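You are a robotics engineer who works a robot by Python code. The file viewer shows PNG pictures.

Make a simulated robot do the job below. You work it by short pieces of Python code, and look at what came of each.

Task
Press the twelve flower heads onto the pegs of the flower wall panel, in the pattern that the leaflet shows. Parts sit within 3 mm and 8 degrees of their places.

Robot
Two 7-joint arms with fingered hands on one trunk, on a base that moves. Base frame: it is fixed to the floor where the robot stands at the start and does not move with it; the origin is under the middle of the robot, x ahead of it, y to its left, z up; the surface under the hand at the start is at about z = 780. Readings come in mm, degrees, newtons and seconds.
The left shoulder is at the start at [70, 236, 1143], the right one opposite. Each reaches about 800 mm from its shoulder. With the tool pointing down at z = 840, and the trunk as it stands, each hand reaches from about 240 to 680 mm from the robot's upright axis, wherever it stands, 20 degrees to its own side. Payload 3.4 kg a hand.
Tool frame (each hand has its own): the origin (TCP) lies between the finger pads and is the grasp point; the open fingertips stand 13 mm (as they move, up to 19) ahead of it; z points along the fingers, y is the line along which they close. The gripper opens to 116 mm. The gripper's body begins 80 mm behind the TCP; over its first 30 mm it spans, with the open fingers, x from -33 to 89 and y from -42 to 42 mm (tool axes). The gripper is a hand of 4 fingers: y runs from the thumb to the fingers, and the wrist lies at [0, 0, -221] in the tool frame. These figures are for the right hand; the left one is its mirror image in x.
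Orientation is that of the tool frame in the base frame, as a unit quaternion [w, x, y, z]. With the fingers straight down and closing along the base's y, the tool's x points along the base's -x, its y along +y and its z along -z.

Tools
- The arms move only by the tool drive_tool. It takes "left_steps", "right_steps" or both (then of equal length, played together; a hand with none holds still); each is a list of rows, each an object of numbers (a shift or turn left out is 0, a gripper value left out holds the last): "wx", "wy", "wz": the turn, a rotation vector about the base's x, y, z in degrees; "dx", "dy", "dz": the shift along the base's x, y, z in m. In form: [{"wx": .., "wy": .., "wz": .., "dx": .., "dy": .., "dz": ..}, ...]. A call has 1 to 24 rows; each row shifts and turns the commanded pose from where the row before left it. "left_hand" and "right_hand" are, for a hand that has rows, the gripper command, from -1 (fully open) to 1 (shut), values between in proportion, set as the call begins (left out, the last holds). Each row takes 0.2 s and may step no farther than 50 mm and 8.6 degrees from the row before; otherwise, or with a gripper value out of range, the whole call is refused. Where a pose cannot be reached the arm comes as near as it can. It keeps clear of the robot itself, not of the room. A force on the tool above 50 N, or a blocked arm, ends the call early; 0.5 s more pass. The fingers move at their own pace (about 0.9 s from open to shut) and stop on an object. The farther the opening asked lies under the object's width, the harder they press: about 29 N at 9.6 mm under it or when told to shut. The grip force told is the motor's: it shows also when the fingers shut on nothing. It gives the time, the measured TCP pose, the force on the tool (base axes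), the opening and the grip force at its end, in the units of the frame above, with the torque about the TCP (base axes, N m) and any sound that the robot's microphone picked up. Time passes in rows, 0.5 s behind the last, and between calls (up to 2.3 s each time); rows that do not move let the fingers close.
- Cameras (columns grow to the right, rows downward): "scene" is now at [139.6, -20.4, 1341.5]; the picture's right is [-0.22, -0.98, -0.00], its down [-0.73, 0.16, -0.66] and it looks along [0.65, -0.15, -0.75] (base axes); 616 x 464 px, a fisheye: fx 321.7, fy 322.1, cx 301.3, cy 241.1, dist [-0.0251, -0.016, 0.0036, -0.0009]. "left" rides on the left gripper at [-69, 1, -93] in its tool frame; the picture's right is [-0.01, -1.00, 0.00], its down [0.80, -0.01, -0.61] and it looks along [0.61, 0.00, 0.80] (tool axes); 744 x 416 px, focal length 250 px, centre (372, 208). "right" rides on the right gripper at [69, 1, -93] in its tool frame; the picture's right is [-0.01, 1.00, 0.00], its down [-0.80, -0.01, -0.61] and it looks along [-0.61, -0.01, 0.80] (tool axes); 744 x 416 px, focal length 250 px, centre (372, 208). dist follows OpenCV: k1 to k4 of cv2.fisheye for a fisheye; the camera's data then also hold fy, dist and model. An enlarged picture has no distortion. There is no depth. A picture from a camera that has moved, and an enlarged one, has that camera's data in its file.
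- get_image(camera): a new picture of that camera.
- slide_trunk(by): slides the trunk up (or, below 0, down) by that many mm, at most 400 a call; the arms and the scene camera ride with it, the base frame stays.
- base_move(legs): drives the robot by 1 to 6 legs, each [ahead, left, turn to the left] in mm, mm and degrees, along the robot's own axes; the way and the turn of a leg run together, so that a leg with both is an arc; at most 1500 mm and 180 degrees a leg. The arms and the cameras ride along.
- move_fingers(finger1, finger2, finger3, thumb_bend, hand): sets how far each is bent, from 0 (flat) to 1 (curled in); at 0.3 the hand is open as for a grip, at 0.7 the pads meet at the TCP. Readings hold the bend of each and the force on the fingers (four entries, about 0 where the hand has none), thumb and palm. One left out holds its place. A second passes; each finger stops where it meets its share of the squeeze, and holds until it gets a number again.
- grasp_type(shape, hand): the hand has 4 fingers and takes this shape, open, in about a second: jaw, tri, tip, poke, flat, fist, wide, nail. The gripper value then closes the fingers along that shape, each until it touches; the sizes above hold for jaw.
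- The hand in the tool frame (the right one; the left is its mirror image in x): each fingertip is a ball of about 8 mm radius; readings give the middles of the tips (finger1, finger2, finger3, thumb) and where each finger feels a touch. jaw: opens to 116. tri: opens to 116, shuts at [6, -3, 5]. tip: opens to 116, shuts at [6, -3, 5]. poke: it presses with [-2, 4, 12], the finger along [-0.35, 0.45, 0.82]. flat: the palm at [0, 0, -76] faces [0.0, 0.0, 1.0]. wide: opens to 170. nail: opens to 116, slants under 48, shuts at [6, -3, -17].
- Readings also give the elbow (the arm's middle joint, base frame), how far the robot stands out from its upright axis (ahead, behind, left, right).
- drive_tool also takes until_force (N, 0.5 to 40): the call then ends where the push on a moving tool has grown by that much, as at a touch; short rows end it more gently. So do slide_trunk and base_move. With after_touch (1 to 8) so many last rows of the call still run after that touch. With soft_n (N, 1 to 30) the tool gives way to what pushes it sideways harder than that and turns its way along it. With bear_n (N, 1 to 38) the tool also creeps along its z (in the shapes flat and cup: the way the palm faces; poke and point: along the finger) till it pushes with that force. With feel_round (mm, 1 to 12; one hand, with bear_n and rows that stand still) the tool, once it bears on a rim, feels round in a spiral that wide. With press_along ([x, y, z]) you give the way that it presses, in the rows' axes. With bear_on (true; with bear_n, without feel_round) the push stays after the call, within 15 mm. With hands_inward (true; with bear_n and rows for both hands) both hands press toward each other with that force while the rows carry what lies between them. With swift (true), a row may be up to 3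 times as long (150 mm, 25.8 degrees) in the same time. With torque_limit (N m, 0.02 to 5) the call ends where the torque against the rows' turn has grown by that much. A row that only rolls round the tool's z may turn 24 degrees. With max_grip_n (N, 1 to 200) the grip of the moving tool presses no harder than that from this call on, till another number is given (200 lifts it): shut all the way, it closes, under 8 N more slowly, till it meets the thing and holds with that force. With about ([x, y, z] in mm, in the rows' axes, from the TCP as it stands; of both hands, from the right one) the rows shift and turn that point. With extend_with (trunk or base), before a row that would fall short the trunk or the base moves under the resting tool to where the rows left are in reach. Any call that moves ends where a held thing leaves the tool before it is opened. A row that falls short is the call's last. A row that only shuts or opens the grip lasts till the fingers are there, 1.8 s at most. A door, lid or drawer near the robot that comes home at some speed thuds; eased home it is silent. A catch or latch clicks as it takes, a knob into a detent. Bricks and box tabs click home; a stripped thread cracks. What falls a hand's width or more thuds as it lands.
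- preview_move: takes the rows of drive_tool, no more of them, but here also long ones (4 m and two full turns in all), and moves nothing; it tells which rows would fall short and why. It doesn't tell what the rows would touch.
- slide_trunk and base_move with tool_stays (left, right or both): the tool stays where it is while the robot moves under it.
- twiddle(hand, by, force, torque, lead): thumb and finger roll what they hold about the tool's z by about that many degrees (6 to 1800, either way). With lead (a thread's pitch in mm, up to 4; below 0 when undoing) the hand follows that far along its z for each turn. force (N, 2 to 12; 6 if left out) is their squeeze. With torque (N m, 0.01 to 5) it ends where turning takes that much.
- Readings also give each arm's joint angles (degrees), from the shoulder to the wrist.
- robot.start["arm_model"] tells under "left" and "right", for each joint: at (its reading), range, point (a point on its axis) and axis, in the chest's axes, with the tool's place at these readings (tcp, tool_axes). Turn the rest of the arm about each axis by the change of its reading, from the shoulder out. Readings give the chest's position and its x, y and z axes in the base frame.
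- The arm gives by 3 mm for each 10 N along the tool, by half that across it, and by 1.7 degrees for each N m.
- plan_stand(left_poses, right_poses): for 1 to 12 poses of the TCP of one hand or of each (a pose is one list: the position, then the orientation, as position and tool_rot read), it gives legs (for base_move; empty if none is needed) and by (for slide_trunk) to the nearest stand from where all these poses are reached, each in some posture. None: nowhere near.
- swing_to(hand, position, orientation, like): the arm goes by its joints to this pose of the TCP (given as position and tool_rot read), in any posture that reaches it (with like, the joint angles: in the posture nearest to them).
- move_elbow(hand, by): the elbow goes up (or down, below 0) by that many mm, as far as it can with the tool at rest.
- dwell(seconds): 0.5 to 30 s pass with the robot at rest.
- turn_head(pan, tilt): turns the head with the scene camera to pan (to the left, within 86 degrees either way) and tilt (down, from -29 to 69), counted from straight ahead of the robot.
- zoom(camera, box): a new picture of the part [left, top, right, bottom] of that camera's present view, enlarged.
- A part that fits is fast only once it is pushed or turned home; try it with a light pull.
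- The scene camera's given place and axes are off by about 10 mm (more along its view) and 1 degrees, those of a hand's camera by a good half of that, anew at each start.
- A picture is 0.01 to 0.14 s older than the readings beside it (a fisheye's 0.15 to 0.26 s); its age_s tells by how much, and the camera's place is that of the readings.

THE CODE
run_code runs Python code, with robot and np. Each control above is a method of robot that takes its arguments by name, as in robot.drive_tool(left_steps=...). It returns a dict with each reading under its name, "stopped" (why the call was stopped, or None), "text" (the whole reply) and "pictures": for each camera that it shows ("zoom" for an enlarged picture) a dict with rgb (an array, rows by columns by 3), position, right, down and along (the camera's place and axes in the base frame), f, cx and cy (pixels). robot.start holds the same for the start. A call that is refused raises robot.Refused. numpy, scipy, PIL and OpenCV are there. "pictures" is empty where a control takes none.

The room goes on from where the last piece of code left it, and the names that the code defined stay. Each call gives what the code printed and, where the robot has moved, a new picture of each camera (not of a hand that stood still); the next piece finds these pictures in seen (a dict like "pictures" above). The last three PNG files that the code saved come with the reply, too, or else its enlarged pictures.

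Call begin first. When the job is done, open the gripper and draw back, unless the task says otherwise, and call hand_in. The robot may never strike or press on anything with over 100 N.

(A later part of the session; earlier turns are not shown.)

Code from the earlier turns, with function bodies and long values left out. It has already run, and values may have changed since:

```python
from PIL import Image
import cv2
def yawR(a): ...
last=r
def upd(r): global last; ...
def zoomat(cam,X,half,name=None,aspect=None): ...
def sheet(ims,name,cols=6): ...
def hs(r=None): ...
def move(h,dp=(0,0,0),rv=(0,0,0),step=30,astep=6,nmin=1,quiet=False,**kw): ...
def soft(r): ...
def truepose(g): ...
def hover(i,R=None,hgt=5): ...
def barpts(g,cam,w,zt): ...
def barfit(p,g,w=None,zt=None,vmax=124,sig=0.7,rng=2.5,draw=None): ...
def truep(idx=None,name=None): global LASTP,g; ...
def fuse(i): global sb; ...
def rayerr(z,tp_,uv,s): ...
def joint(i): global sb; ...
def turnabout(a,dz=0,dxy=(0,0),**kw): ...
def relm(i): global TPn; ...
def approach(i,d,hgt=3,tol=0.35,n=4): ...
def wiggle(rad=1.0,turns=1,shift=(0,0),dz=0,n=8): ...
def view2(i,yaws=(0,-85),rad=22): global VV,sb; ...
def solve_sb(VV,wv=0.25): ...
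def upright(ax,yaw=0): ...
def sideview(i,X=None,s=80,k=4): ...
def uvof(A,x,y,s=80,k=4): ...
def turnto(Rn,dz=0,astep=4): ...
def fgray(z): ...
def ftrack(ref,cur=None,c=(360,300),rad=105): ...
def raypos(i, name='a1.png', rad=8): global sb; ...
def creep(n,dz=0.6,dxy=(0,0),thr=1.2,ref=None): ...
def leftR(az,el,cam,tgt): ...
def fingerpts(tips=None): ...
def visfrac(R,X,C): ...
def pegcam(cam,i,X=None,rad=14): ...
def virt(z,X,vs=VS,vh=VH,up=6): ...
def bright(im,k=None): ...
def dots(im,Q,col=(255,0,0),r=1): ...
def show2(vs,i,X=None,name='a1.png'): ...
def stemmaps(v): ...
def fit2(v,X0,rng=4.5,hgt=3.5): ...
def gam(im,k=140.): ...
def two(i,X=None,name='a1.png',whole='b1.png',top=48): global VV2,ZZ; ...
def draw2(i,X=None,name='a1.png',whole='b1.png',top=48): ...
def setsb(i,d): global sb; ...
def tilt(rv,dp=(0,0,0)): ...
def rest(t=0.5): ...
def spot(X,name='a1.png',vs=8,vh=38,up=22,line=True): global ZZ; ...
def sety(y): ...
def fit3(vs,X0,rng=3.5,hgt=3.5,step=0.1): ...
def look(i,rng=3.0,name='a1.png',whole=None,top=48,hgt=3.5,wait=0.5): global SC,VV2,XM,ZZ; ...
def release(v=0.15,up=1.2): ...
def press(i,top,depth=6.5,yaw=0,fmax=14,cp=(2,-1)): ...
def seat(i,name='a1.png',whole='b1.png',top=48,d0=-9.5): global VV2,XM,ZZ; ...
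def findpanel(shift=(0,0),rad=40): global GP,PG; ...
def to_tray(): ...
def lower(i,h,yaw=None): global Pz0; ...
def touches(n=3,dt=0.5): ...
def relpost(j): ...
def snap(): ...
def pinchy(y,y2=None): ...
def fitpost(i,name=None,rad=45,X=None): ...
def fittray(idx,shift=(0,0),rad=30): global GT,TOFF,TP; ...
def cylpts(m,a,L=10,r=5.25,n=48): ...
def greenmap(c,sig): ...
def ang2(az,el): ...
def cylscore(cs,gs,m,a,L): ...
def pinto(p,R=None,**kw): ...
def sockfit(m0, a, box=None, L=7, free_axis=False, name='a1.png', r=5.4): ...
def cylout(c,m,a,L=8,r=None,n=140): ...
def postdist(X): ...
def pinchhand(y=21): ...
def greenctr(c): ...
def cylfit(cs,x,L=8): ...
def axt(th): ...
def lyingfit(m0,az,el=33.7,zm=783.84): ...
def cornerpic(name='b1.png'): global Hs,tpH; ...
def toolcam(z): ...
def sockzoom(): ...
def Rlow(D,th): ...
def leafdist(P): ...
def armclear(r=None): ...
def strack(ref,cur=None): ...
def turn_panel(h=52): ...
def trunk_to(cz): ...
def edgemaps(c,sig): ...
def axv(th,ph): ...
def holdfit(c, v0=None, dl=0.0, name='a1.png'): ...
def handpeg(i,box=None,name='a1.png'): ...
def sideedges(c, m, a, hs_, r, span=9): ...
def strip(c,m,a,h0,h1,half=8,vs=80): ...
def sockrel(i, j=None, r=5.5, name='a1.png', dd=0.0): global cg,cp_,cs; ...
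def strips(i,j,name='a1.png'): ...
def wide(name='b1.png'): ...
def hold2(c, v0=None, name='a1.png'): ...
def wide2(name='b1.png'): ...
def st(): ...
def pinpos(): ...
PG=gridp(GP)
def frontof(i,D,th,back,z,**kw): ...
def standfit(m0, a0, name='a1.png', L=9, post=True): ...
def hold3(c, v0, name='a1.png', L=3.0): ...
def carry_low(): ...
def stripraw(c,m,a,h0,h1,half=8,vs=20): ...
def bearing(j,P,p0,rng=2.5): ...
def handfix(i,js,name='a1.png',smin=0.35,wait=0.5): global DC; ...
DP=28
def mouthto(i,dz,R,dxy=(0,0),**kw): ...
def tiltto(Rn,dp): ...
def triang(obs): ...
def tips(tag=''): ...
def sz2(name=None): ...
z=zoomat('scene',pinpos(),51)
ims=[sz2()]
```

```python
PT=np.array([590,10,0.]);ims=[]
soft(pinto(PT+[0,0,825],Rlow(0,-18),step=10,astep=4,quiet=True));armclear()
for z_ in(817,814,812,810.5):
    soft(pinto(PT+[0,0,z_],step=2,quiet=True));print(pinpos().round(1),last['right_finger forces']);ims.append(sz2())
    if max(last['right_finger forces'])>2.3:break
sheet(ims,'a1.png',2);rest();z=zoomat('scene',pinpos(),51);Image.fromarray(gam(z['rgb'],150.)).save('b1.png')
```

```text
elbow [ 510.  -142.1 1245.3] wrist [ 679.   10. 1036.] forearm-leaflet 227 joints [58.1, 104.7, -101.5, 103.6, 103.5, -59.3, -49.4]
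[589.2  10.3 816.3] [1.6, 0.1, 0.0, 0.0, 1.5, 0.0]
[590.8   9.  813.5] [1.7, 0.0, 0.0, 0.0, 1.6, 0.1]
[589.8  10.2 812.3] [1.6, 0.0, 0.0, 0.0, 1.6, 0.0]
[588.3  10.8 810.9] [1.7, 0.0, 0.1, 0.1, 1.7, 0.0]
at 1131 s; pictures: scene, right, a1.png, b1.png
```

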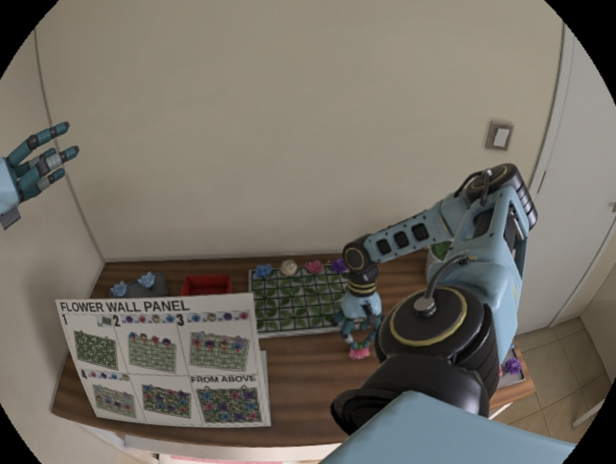

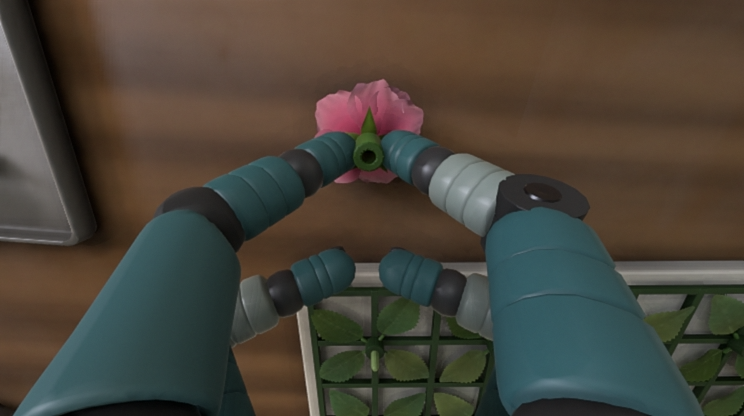

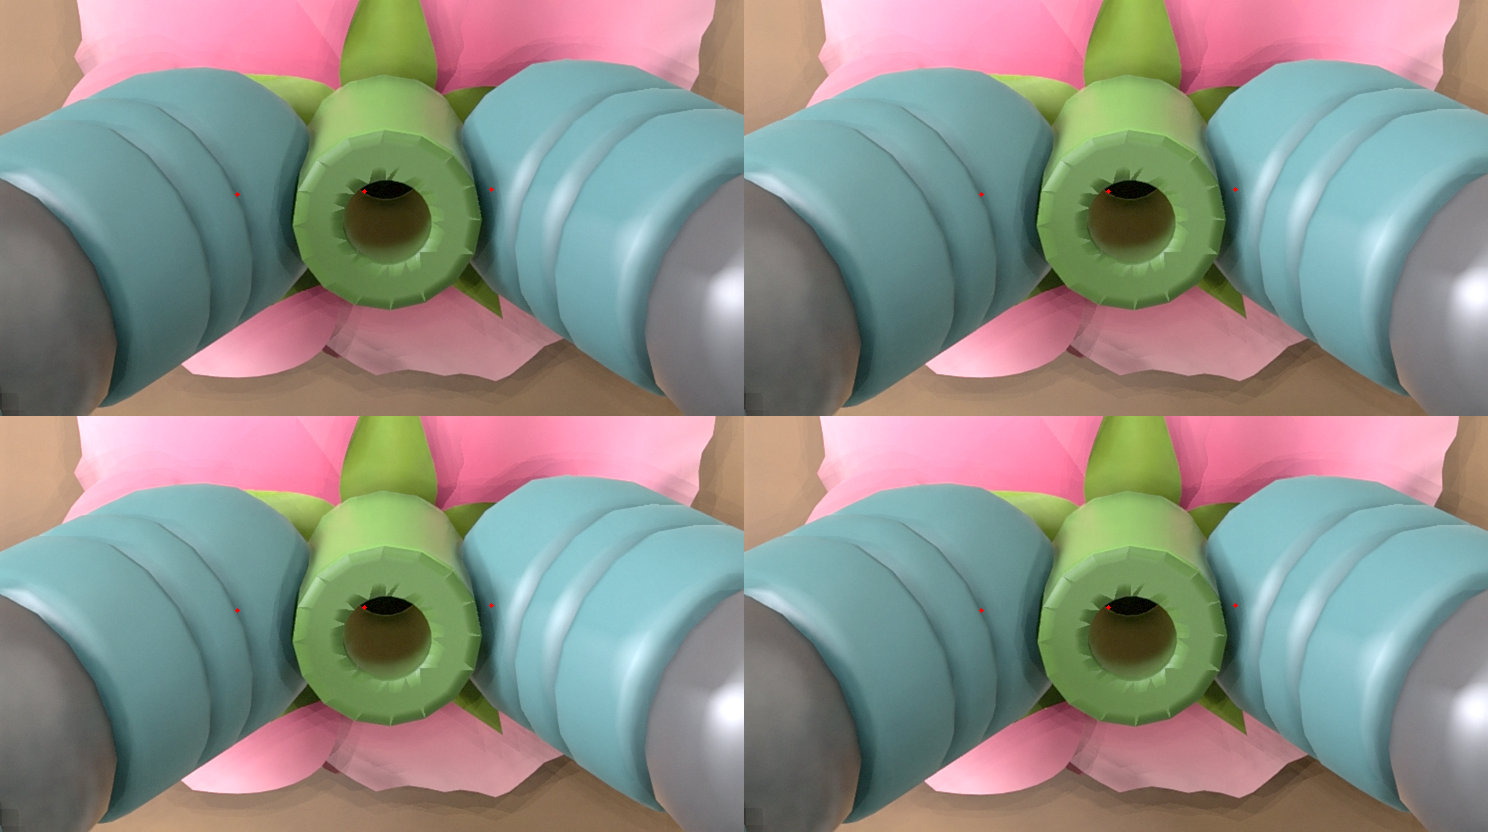

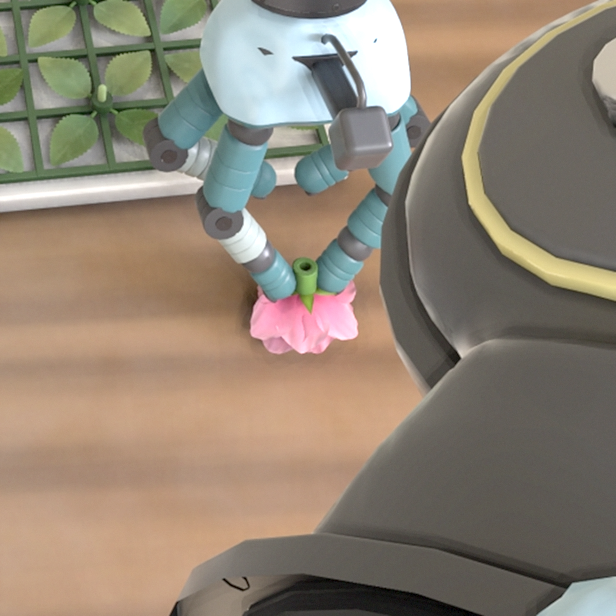

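```python
def sshift(a,b):
    T=cv2.cvtColor(a,cv2.COLOR_RGB2GRAY)[130:310,300:470];s=cv2.matchTemplate(cv2.cvtColor(b,cv2.COLOR_RGB2GRAY),T,cv2.TM_CCOEFF_NORMED);_,mx,_,loc=cv2.minMaxLoc(s);return np.array(loc)-[300,130],round(mx,2)
ref=sz2();ims=[]
for k in range(6):
    soft(move('right',(0,0,-1.1),quiet=True));im=sz2();sh=sshift(ref,im);print(pinpos().round(1),last['right_finger forces'],sh);ims.append(im)
    if max(last['right_finger forces'])>2.2 or abs(sh[0][1])>=3:break
sheet(ims[-2:],'a1.png',2)
```

```text
[588.5  11.1 810.3] [1.9, 0.0, 0.1, 0.0, 1.7, 0.0] (array([3, 1]), 0.99)
[588.8  10.6 810. ] [2.2, 0.0, 0.1, 0.1, 2.0, 0.0] (array([9, 4]), 0.98)
at 1132 s; pictures: scene, a1.png
```

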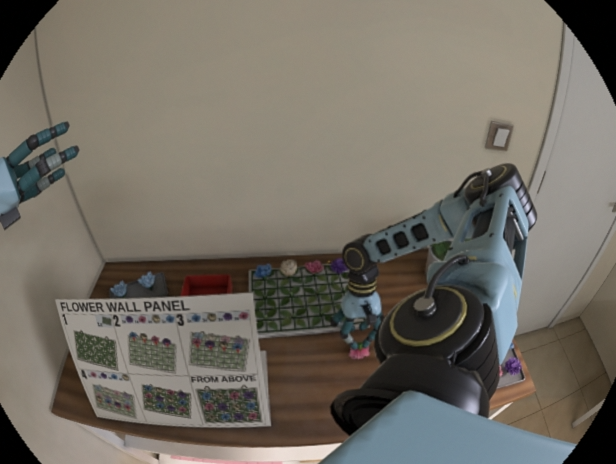

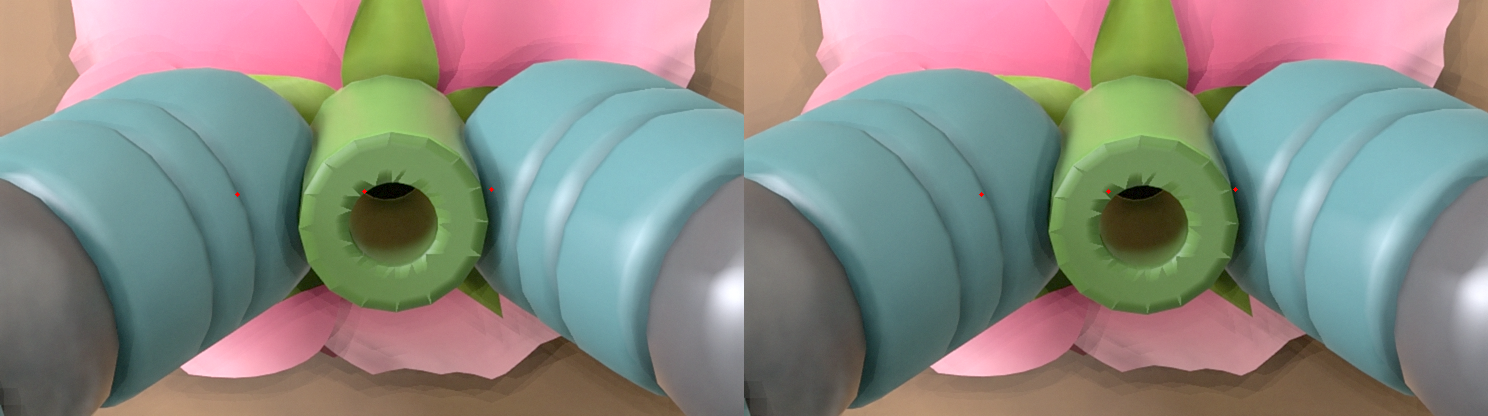

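```python
soft(move('right',(0,0,30),step=5,quiet=True));hs()
soft(pinto([640,-70,860],Rlow(-45,0),step=15,astep=5,quiet=True))
soft(pinto([735,-72,845],Rlow(-90,17),step=15,astep=5,quiet=True));armclear();hs()
soft(pinto([735,-66,815.5],step=5,quiet=True));hs();ims=[sz2()]
for k in range(3):
    soft(move('right',(0,7,0),step=2.4,quiet=True));print(pinpos().round(1),last['right_finger forces']);ims.append(sz2())
    if max(last['right_finger forces'])>2.4:break
sheet(ims,'a1.png',2)
```

```text
w 8.2 g 1.3 ff [1.8, 0.0, 0.0, 0.1, 1.6, 0.1] tips [[18.5, 13.0, 4.3], [-19.0, 12.5, -21.2], [-19.1, -11.9, -19.7], [19.5, -10.5, 3.7]] touch [[18.1, 7.3, 5.3], None, None, [18.6, -3.7, 5.4]]
   elbow [ 516.7 -136.3 1248.9] wrist [ 733.  -23. 1064.] forearm-leaflet 283 joints [53.8, 104.2, -93.2, 91.3, 83.7, -62.3, 43.7]
w 8.2 g 1.6 ff [1.6, 0.0, 0.0, 0.0, 1.6, 0.1] tips [[18.5, 13.0, 4.3], [-19.0, 12.5, -21.2], [-19.1, -11.9, -19.7], [19.5, -10.5, 3.7]] touch [[19.0, 7.1, 4.5], None, None, [19.4, -3.0, 4.8]]
w 8.2 g 1.1 ff [1.5, 0.0, 0.0, 0.0, 1.6, 0.0] tips [[18.5, 13.0, 4.3], [-19.0, 12.5, -21.2], [-19.1, -11.9, -19.7], [19.5, -10.5, 3.7]] touch [[18.9, 6.4, 4.8], None, None, [18.1, -3.8, 5.1]]
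[735.2 -59.9 817.5] [1.7, 0.1, 0.1, 0.1, 1.7, 0.1]
[734.7 -53.6 816.8] [1.6, 0.0, 0.0, 0.0, 1.6, 0.0]
[735.6 -46.6 816.5] [1.7, 0.1, 0.0, 0.0, 1.7, 0.0]
at 1144 s; pictures: scene, right, a1.png
```

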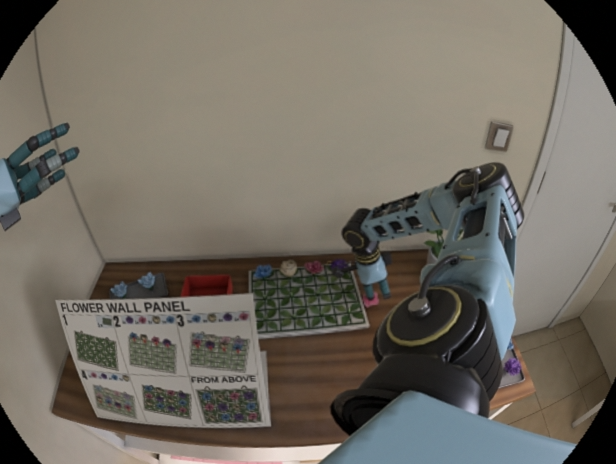

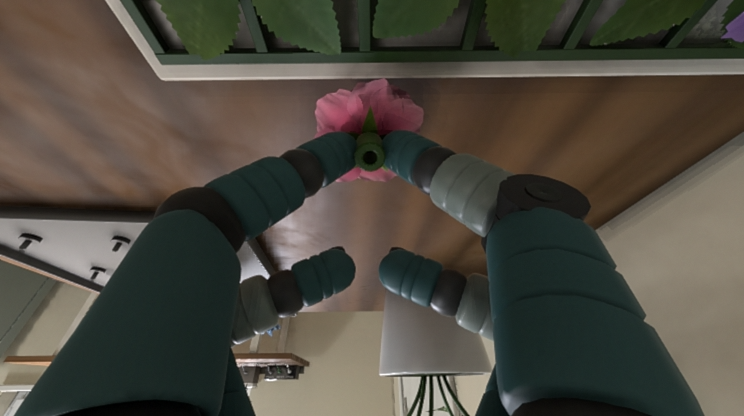

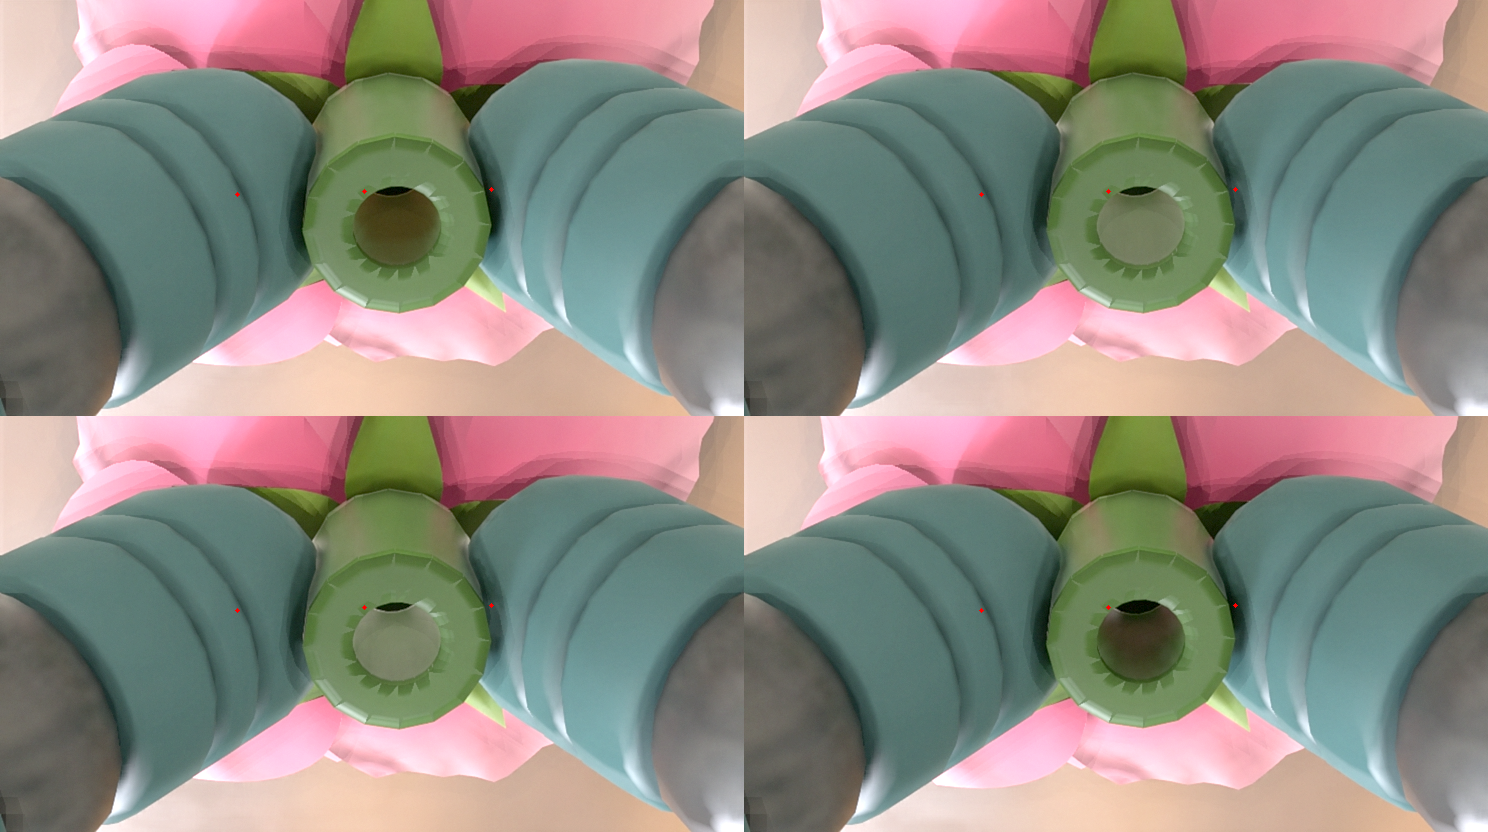

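```python
def sz3():
    z=robot.zoom(camera='right',box=[240,70,500,290])['pictures']['zoom'];return cv2.resize(gam(z['rgb'],150.),None,fx=.66,fy=.66,interpolation=cv2.INTER_AREA)
ims=[];soft(move('right',(0,0,-1.5),quiet=True))
for k in range(6):
    soft(move('right',(0,5,0),step=1.7,quiet=True));print(pinpos().round(1),last['right_finger forces'],last.get('right_touch'));ims.append(sz3())
    if max(last['right_finger forces'])>2.4 or last['right_finger forces'][0]<0.7:break
sheet(ims,'a1.png',3);sz2('b1.png')
```

```text
[735.7 -39.9 815.5] [1.8, 0.1, 0.1, 0.0, 1.8, 0.0] [[18.2, 6.3, 5.2], None, None, [20.0, -4.4, 4.4]]
[734.7 -35.5 814.8] [1.8, 0.1, 0.1, 0.0, 1.9, 0.0] [[17.7, 7.0, 5.1], None, None, [17.6, -3.3, 4.8]]
[735.1 -30.2 814.8] [1.7, 0.0, 0.0, 0.0, 1.6, 0.0] [[19.3, 7.5, 5.7], None, None, [18.8, -4.0, 4.1]]
[735.7 -26.2 814.1] [1.6, 0.1, 0.1, 0.0, 1.7, 0.0] [[18.3, 7.3, 4.9], None, None, [19.2, -4.6, 5.4]]
[735.3 -20.6 816. ] [1.7, 0.0, 0.0, 0.0, 1.7, 0.1] [[18.1, 7.0, 5.2], None, None, [19.2, -4.0, 5.3]]
[734.8 -15.3 815.2] [1.7, 0.0, 0.0, 0.1, 1.7, 0.1] [[19.1, 7.1, 5.0], None, None, [18.9, -4.6, 4.6]]
at 1150 s; pictures: scene, right, a1.png, b1.png
```

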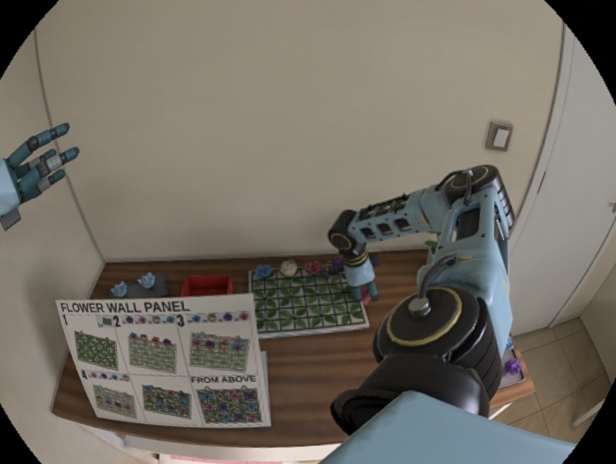

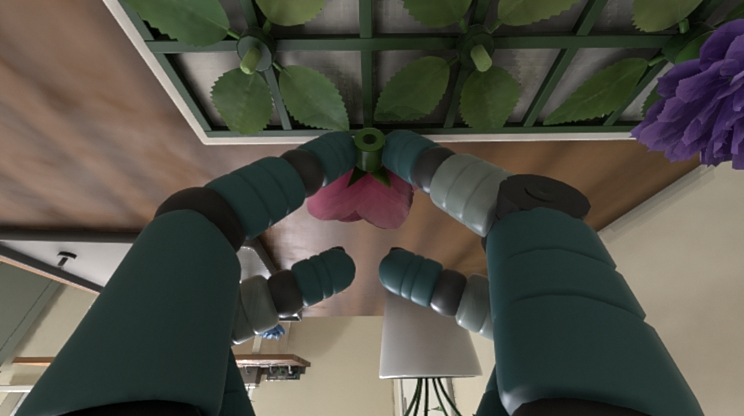

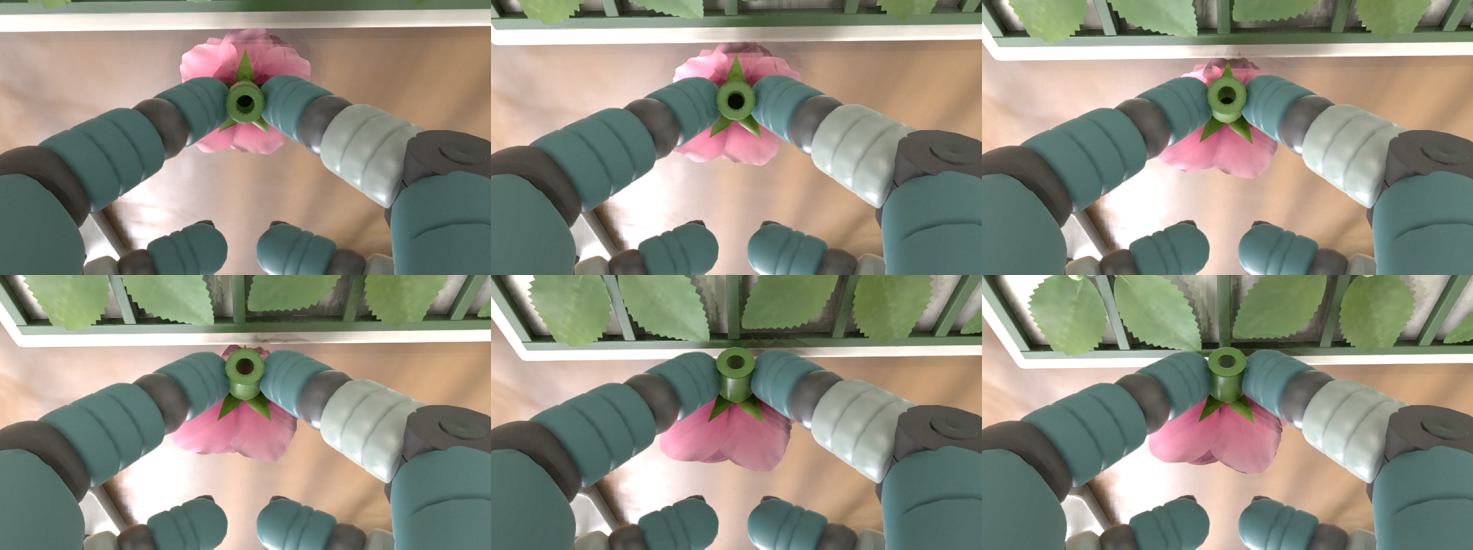

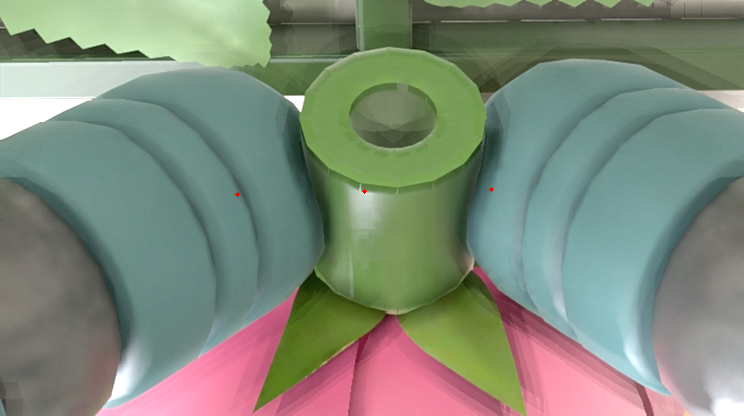

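```python
ims=[];P0=pinpos()
for k,(th,dy) in enumerate([(7,2),(-3,4),(-12,6),(-20,7)]):
    soft(pinto(P0+[0,dy,0],Rlow(-90,th),step=3,astep=2,quiet=True));print(pinpos().round(1),last['right_finger forces'],last.get('right_touch'));ims.append(sz3())
    if max(last['right_finger forces'])>2.6 or last['right_finger forces'][0]<0.7 or max(last['right_finger forces'][1:3])>0.3:break
sheet(ims,'a1.png',2);sz2('b1.png');armclear()
```

```text
[735.3 -13.  815.2] [1.6, 0.0, 0.0, 0.0, 1.8, 0.0] [[19.2, 7.5, 4.5], None, None, [19.6, -3.4, 3.3]]
[735.7 -11.3 815.9] [1.7, 0.0, 0.0, 0.0, 1.8, 0.1] [[18.6, 7.2, 4.6], None, None, [19.1, -4.4, 4.9]]
[734.7  -8.7 815.3] [1.7, 0.0, 0.0, 0.0, 1.7, 0.1] [[19.5, 7.4, 5.0], None, None, [18.3, -4.3, 5.3]]
[733.   -9.4 815.3] [1.7, 0.1, 0.0, 0.0, 1.7, 0.1] [[19.0, 7.0, 4.1], None, None, [19.1, -3.6, 4.5]]
   elbow [ 513.9 -137.5 1238.2] wrist [ 733. -105. 1021.] forearm-leaflet 346 joints [61.7, 102.4, -112.4, 77.8, 142.0, -41.8, -6.3]
at 1156 s; pictures: scene, right, a1.png, b1.png
```

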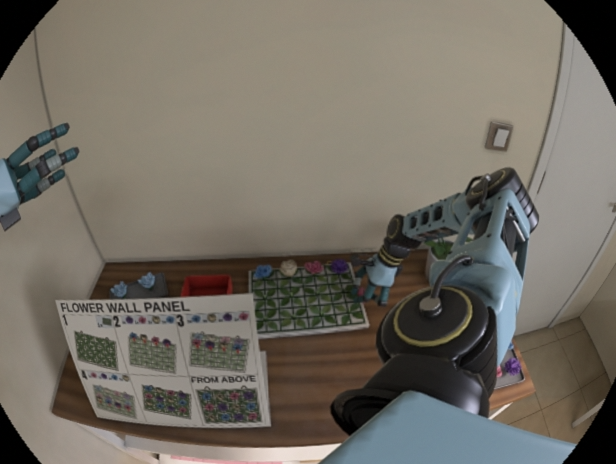

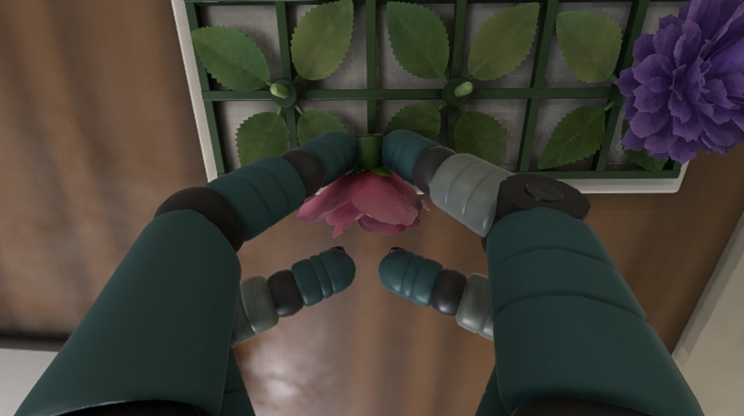

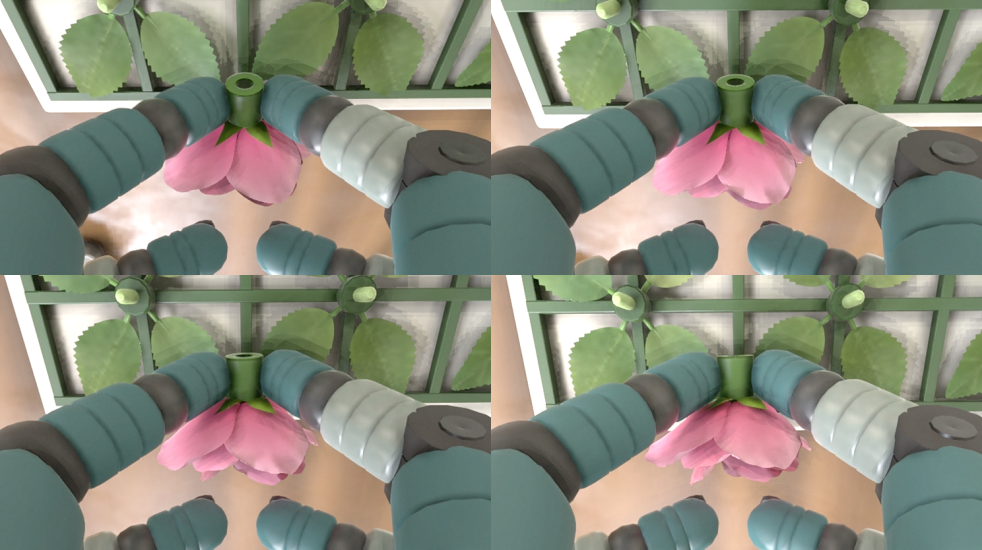

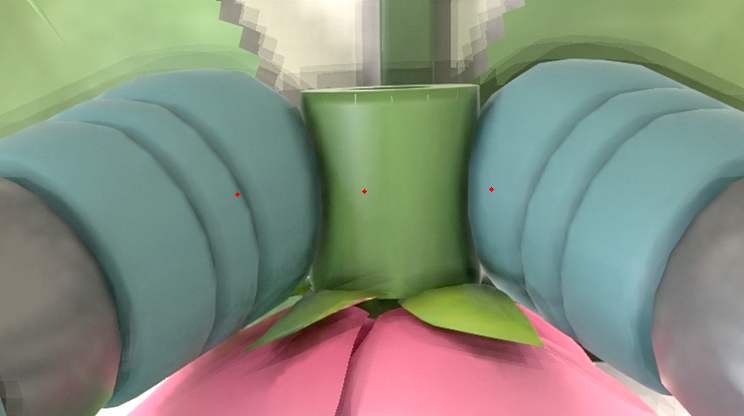

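```python
soft(pinto(P0+[0,7,0],Rlow(-90,-28),step=3,astep=2,quiet=True));print(pinpos().round(1),last['right_finger forces']);sz2('b1.png')
soft(move('right',(0,0,12),step=4,quiet=True));soft(move('right',(0,0,55),step=11,quiet=True));hs()
soft(pinto([730,20,890],Rlow(-60,10),step=15,astep=6,quiet=True));armclear()
soft(pinto([730,60,890],Rlow(0,30),step=15,astep=6,quiet=True));armclear()
soft(pinto([750,130,880],Rlow(DP,61),step=15,astep=5,quiet=True));armclear();hs()
Z1=sockzoom();HV2,sb,sa=hold3(Z1,[6.3,1.5,63,1,0.8])
```

```text
[733.7  -8.7 814.7] [1.7, 0.0, 0.0, 0.0, 1.5, 0.0]
w 8.2 g 1.9 ff [1.7, 0.1, 0.1, 0.0, 1.5, 0.1] tips [[18.5, 13.0, 4.3], [-19.0, 12.5, -21.2], [-19.1, -11.9, -19.7], [19.5, -10.5, 3.7]] touch [[18.9, 7.1, 5.2], None, None, [19.4, -4.4, 4.8]]
   elbow [ 514.6 -135.5 1268.5] wrist [ 718.   41. 1117.] forearm-leaflet 235 joints [45.0, 106.7, -74.9, 102.5, 85.5, -63.1, 22.2]
   elbow [ 501.9 -144.1 1288.4] wrist [ 633.   58. 1094.] forearm-leaflet 177 joints [41.3, 111.7, -79.1, 121.5, 45.8, -44.7, 1.6]
   elbow [ 513.3 -137.9 1249.6] wrist [ 585.   42. 1009.] forearm-leaflet 177 joints [49.0, 103.9, -102.8, 120.4, -33.6, -42.4, 43.0]
w 8.0 g 1.1 ff [1.3, 0.0, 0.0, 0.0, 1.2, 0.0] tips [[18.5, 13.0, 4.3], [-19.0, 12.5, -21.2], [-19.1, -11.9, -19.7], [19.5, -10.5, 3.7]] touch [[19.6, 5.8, 4.8], None, None, [18.7, -4.3, 4.7]]
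   hold h0 5.86 y 1.62 theta 52.6 roll 0.3 dl 2.42 score 0.69 mouth [24.82  1.6   6.23]
at 1167 s; pictures: scene, right, b1.png, a1.png
```

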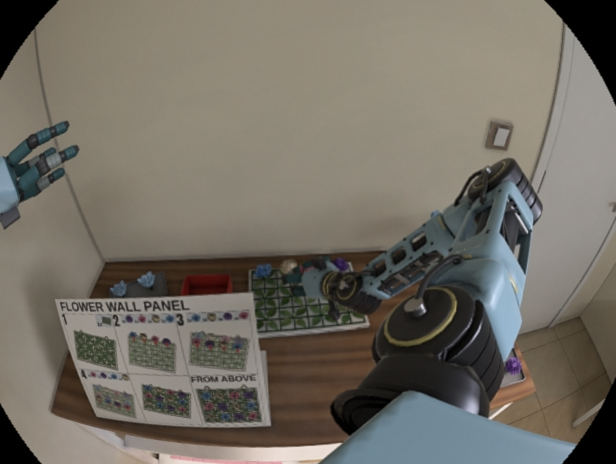

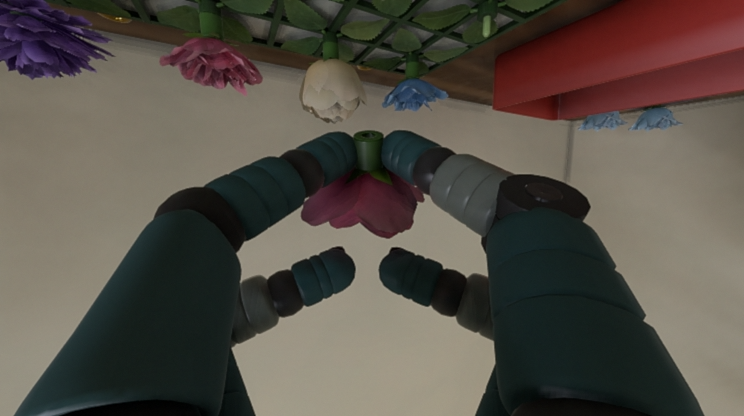

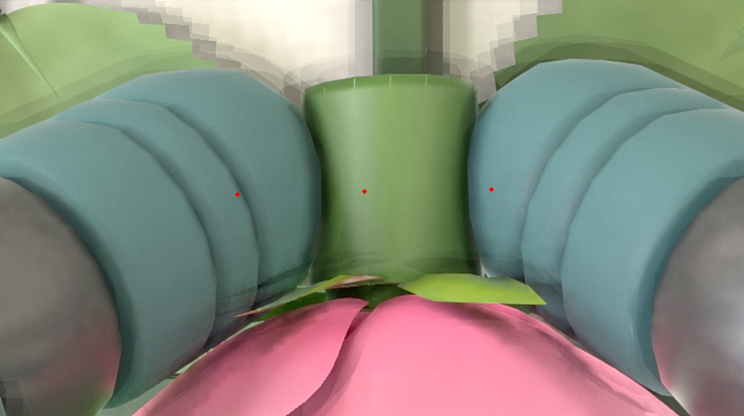

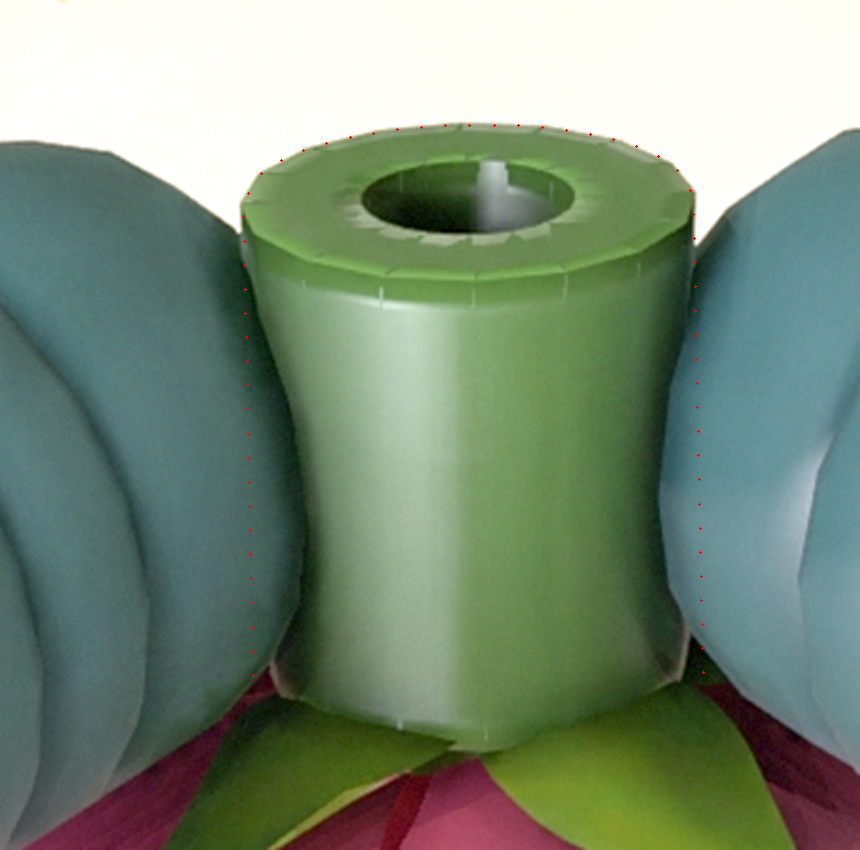

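```python
dv=ang2(20,0);PP=PG[1]-43*dv
soft(pinto([PP[0],PP[1],866],Rlow(20,61),step=12,astep=3,quiet=True));hs();ims=[sz2()]
for k in range(5):
    soft(move('right',(0,0,-4),step=2,quiet=True));print(pinpos().round(1),last['right_finger forces']);ims.append(sz2())
    if max(last['right_finger forces'])>2.4 or last['right_finger forces'][0]<0.6:break
sheet([cv2.resize(m,None,fx=.66,fy=.66) for m in ims],'a1.png',3)
```

```text
w 8.0 g 1.3 ff [1.3, 0.1, 0.1, 0.0, 1.2, 0.0] tips [[18.5, 13.0, 4.3], [-19.0, 12.5, -21.2], [-19.1, -11.9, -19.7], [19.5, -10.5, 3.7]] touch [[18.5, 5.9, 4.7], None, None, [19.1, -3.4, 4.6]]
[802.3 135.5 862. ] [1.3, 0.0, 0.1, 0.0, 1.3, 0.0]
[800.5 137.7 858.6] [1.3, 0.0, 0.0, 0.0, 1.3, 0.0]
[801.8 137.5 856.3] [1.2, 0.0, 0.1, 0.0, 1.2, 0.0]
[800.5 135.7 849.6] [1.3, 0.0, 0.0, 0.0, 1.4, 0.0]
[799.6 136.5 847.3] [1.3, 0.0, 0.1, 0.0, 1.3, 0.1]
at 1173 s; pictures: scene, right, a1.png
```

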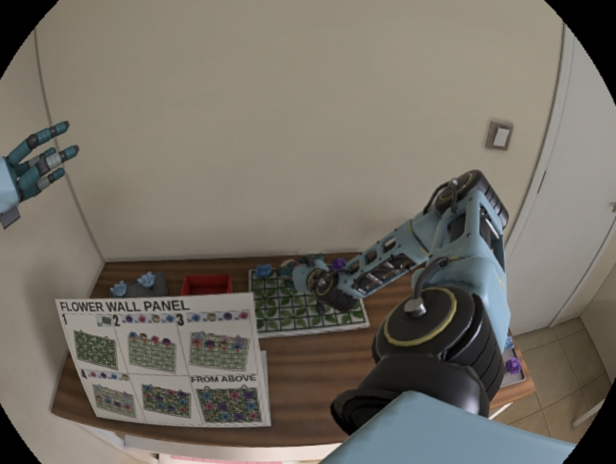

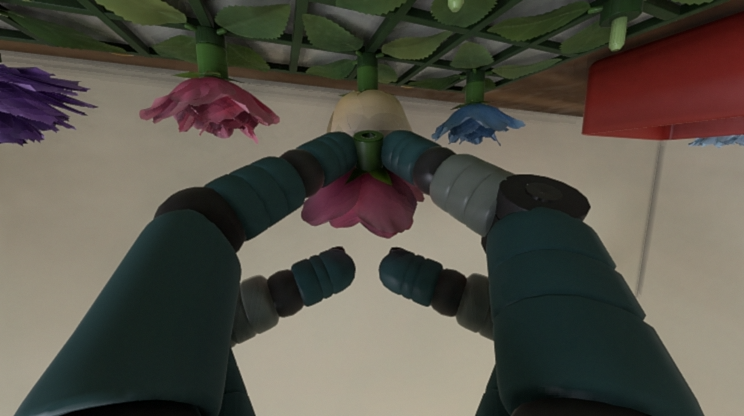

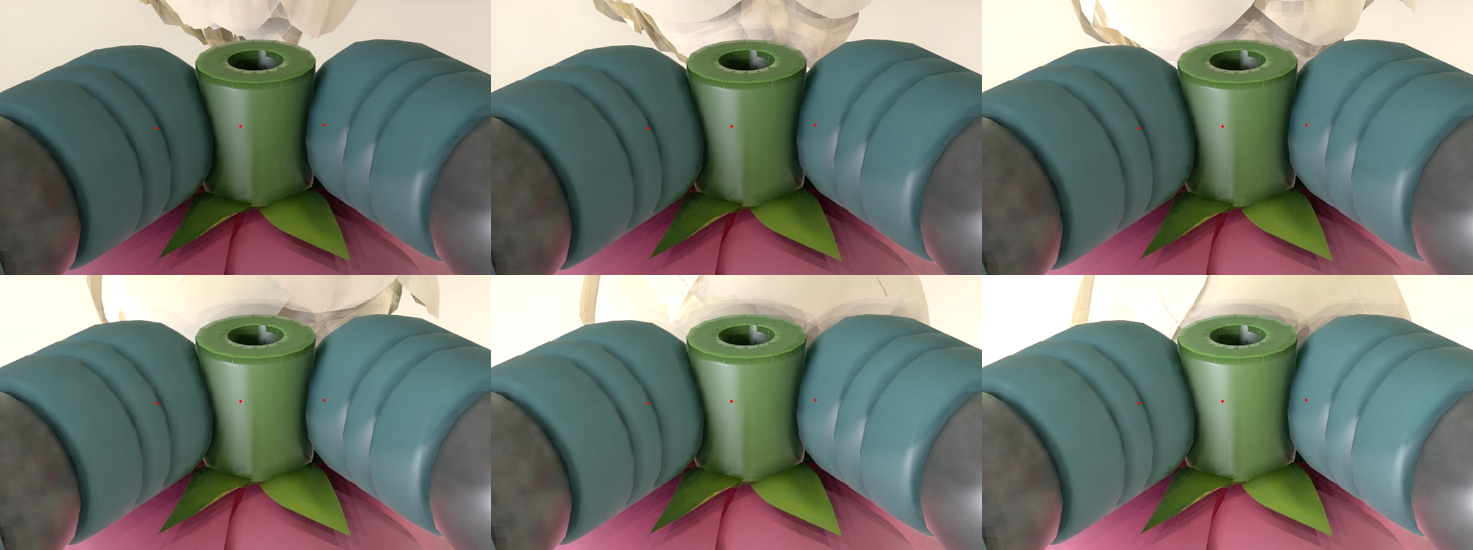

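```python
ims=[]
for k in range(4):
    soft(move('right',(0,0,-3),step=1.5,quiet=True));print(pinpos().round(1),last['right_finger forces'],last['right_touch']);ims.append(sz2())
    if max(last['right_finger forces'])>2.2 or last['right_finger forces'][0]<0.6:break
sheet(ims,'a1.png',2)
```

```text
[801.  136.7 841.5] [1.2, 0.0, 0.1, 0.0, 1.3, 0.1] [[19.0, 5.9, 5.4], None, None, [19.2, -3.8, 4.9]]
[802.  137.4 840. ] [1.3, 0.1, 0.0, 0.0, 1.3, 0.0] [[18.9, 5.7, 5.0], None, None, [18.4, -3.4, 5.1]]
[801.4 136.1 837.5] [1.5, 0.0, 0.1, 0.1, 1.3, 0.0] [[19.3, 6.0, 5.3], None, None, [18.6, -3.5, 5.2]]
[801.3 136.1 834.3] [1.3, 0.0, 0.1, 0.1, 1.4, 0.0] [[18.8, 5.4, 4.8], None, None, [18.6, -4.1, 4.9]]
at 1176 s; pictures: scene, right, a1.png
```

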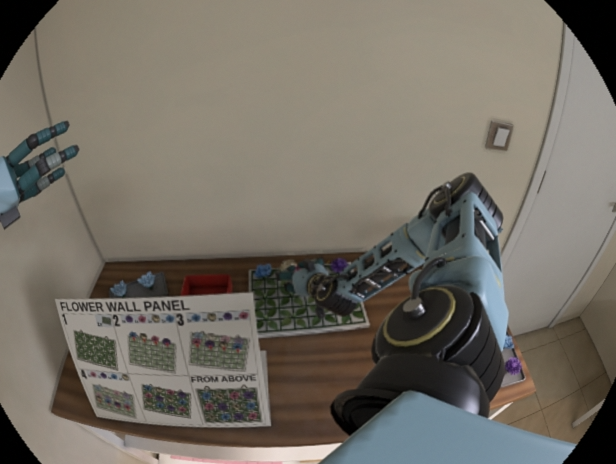

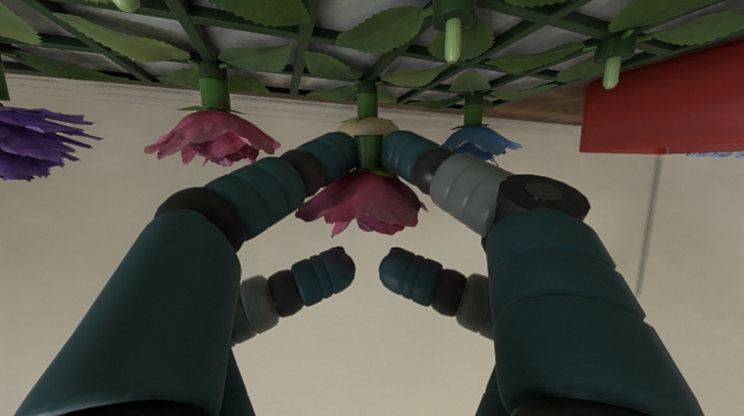

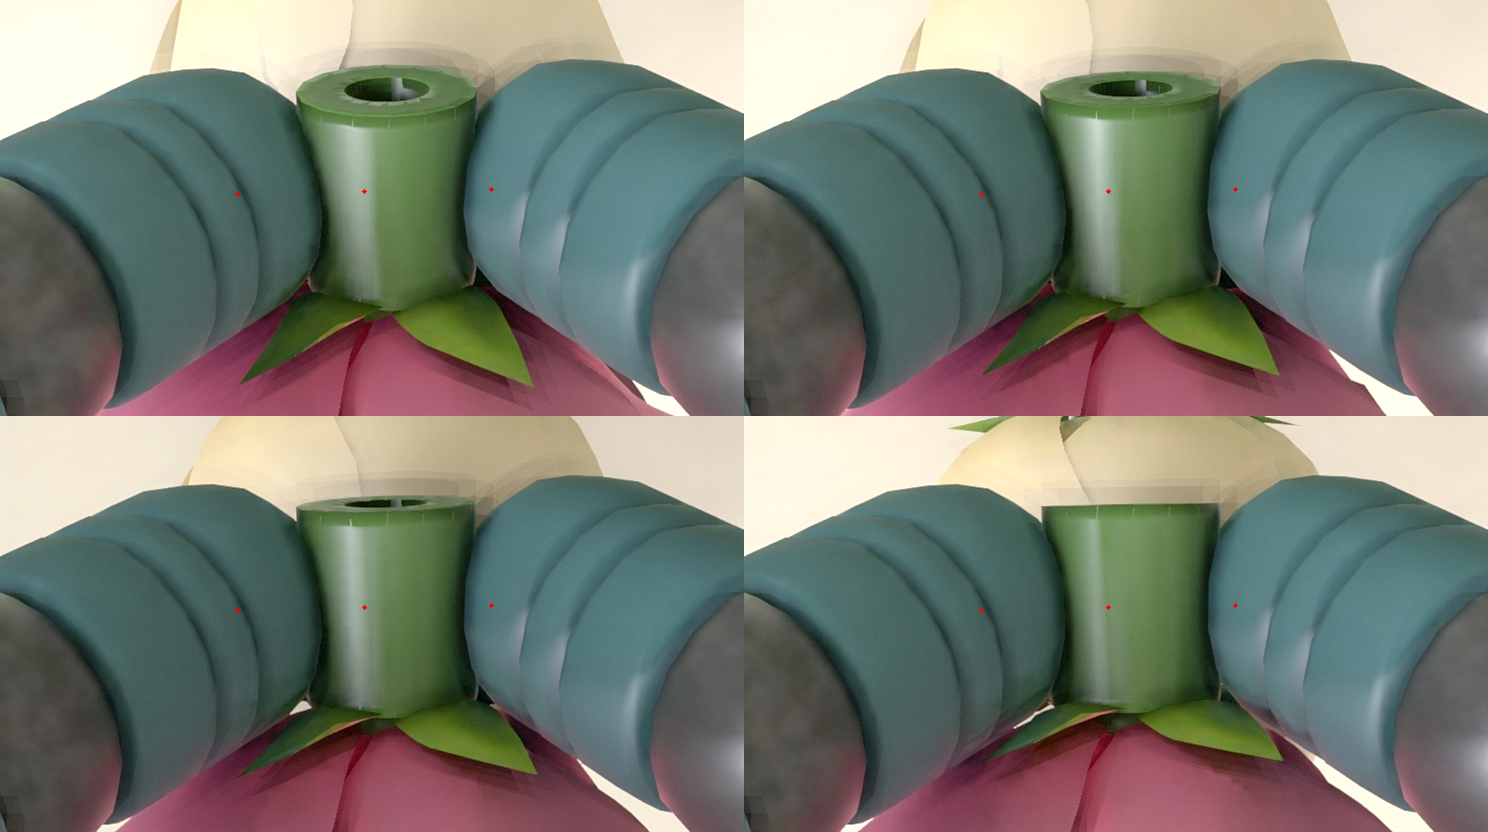

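```python
soft(move('right',(0,0,-3),step=1.5,quiet=True));print(pinpos().round(1),last['right_finger forces']);sz2('c1.png')
soft(move('right',-5*dv+[0,0,14],step=4,quiet=True));soft(move('right',-10*dv+[0,0,10],step=5,quiet=True))
R=Rlow(DP,61);sb=np.array([24.5,1.3,7.5])
mouthto(4,28,R,step=10,astep=3,until_force=3);armclear()
mouthto(4,9,R,step=4,astep=3,until_force=3);armclear();hs();rest()
Z1=sockzoom();HV2,sb,sa=hold3(Z1,[6.2,1.3,61,1,-0.5],name='b1.png');d=handfix(4,[0,1,5,8],wait=0)
```

```text
[801.7 136.7 831.1] [1.4, 0.1, 0.0, 0.0, 1.3, 0.0]
   elbow [ 558.9  -77.5 1193. ] wrist [608. 132. 973.] forearm-leaflet 99 joints [54.7, 84.2, -103.3, 108.1, -21.6, -47.6, 34.2]
   elbow [ 564.6  -70.  1182.5] wrist [606. 131. 952.] forearm-leaflet 104 joints [52.5, 81.4, -104.0, 104.8, -25.4, -47.9, 38.6]
w 8.0 g 1.0 ff [1.3, 0.1, 0.1, 0.0, 1.2, 0.0] tips [[18.5, 13.0, 4.3], [-19.0, 12.5, -21.2], [-19.1, -11.9, -19.7], [19.5, -10.5, 3.7]] touch [[18.8, 5.7, 4.0], None, None, [19.3, -4.1, 5.1]]
   hold h0 6.45 y 1.61 theta 56.9 roll 0.2 dl 0.79 score 0.75 mouth [24.53  1.58  7.46]
   bearings [(4, 1.18, 0.76), (0, 1.2, 0.91), (1, 0.56, 0.95), (5, 0.12, 0.77)] res [ 0.01 -0.03 -0.01  0.01] e [ 1.43 -0.21 -0.36] tops [-0.95, None, None, 2.2]
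   MOUTH rel tip [-1.28 -0.57  8.05] along -1.39 left 0.07 DC [2.74 1.71 2.3 ]
at 1185 s; pictures: scene, right, c1.png, b1.png, a1.png
```

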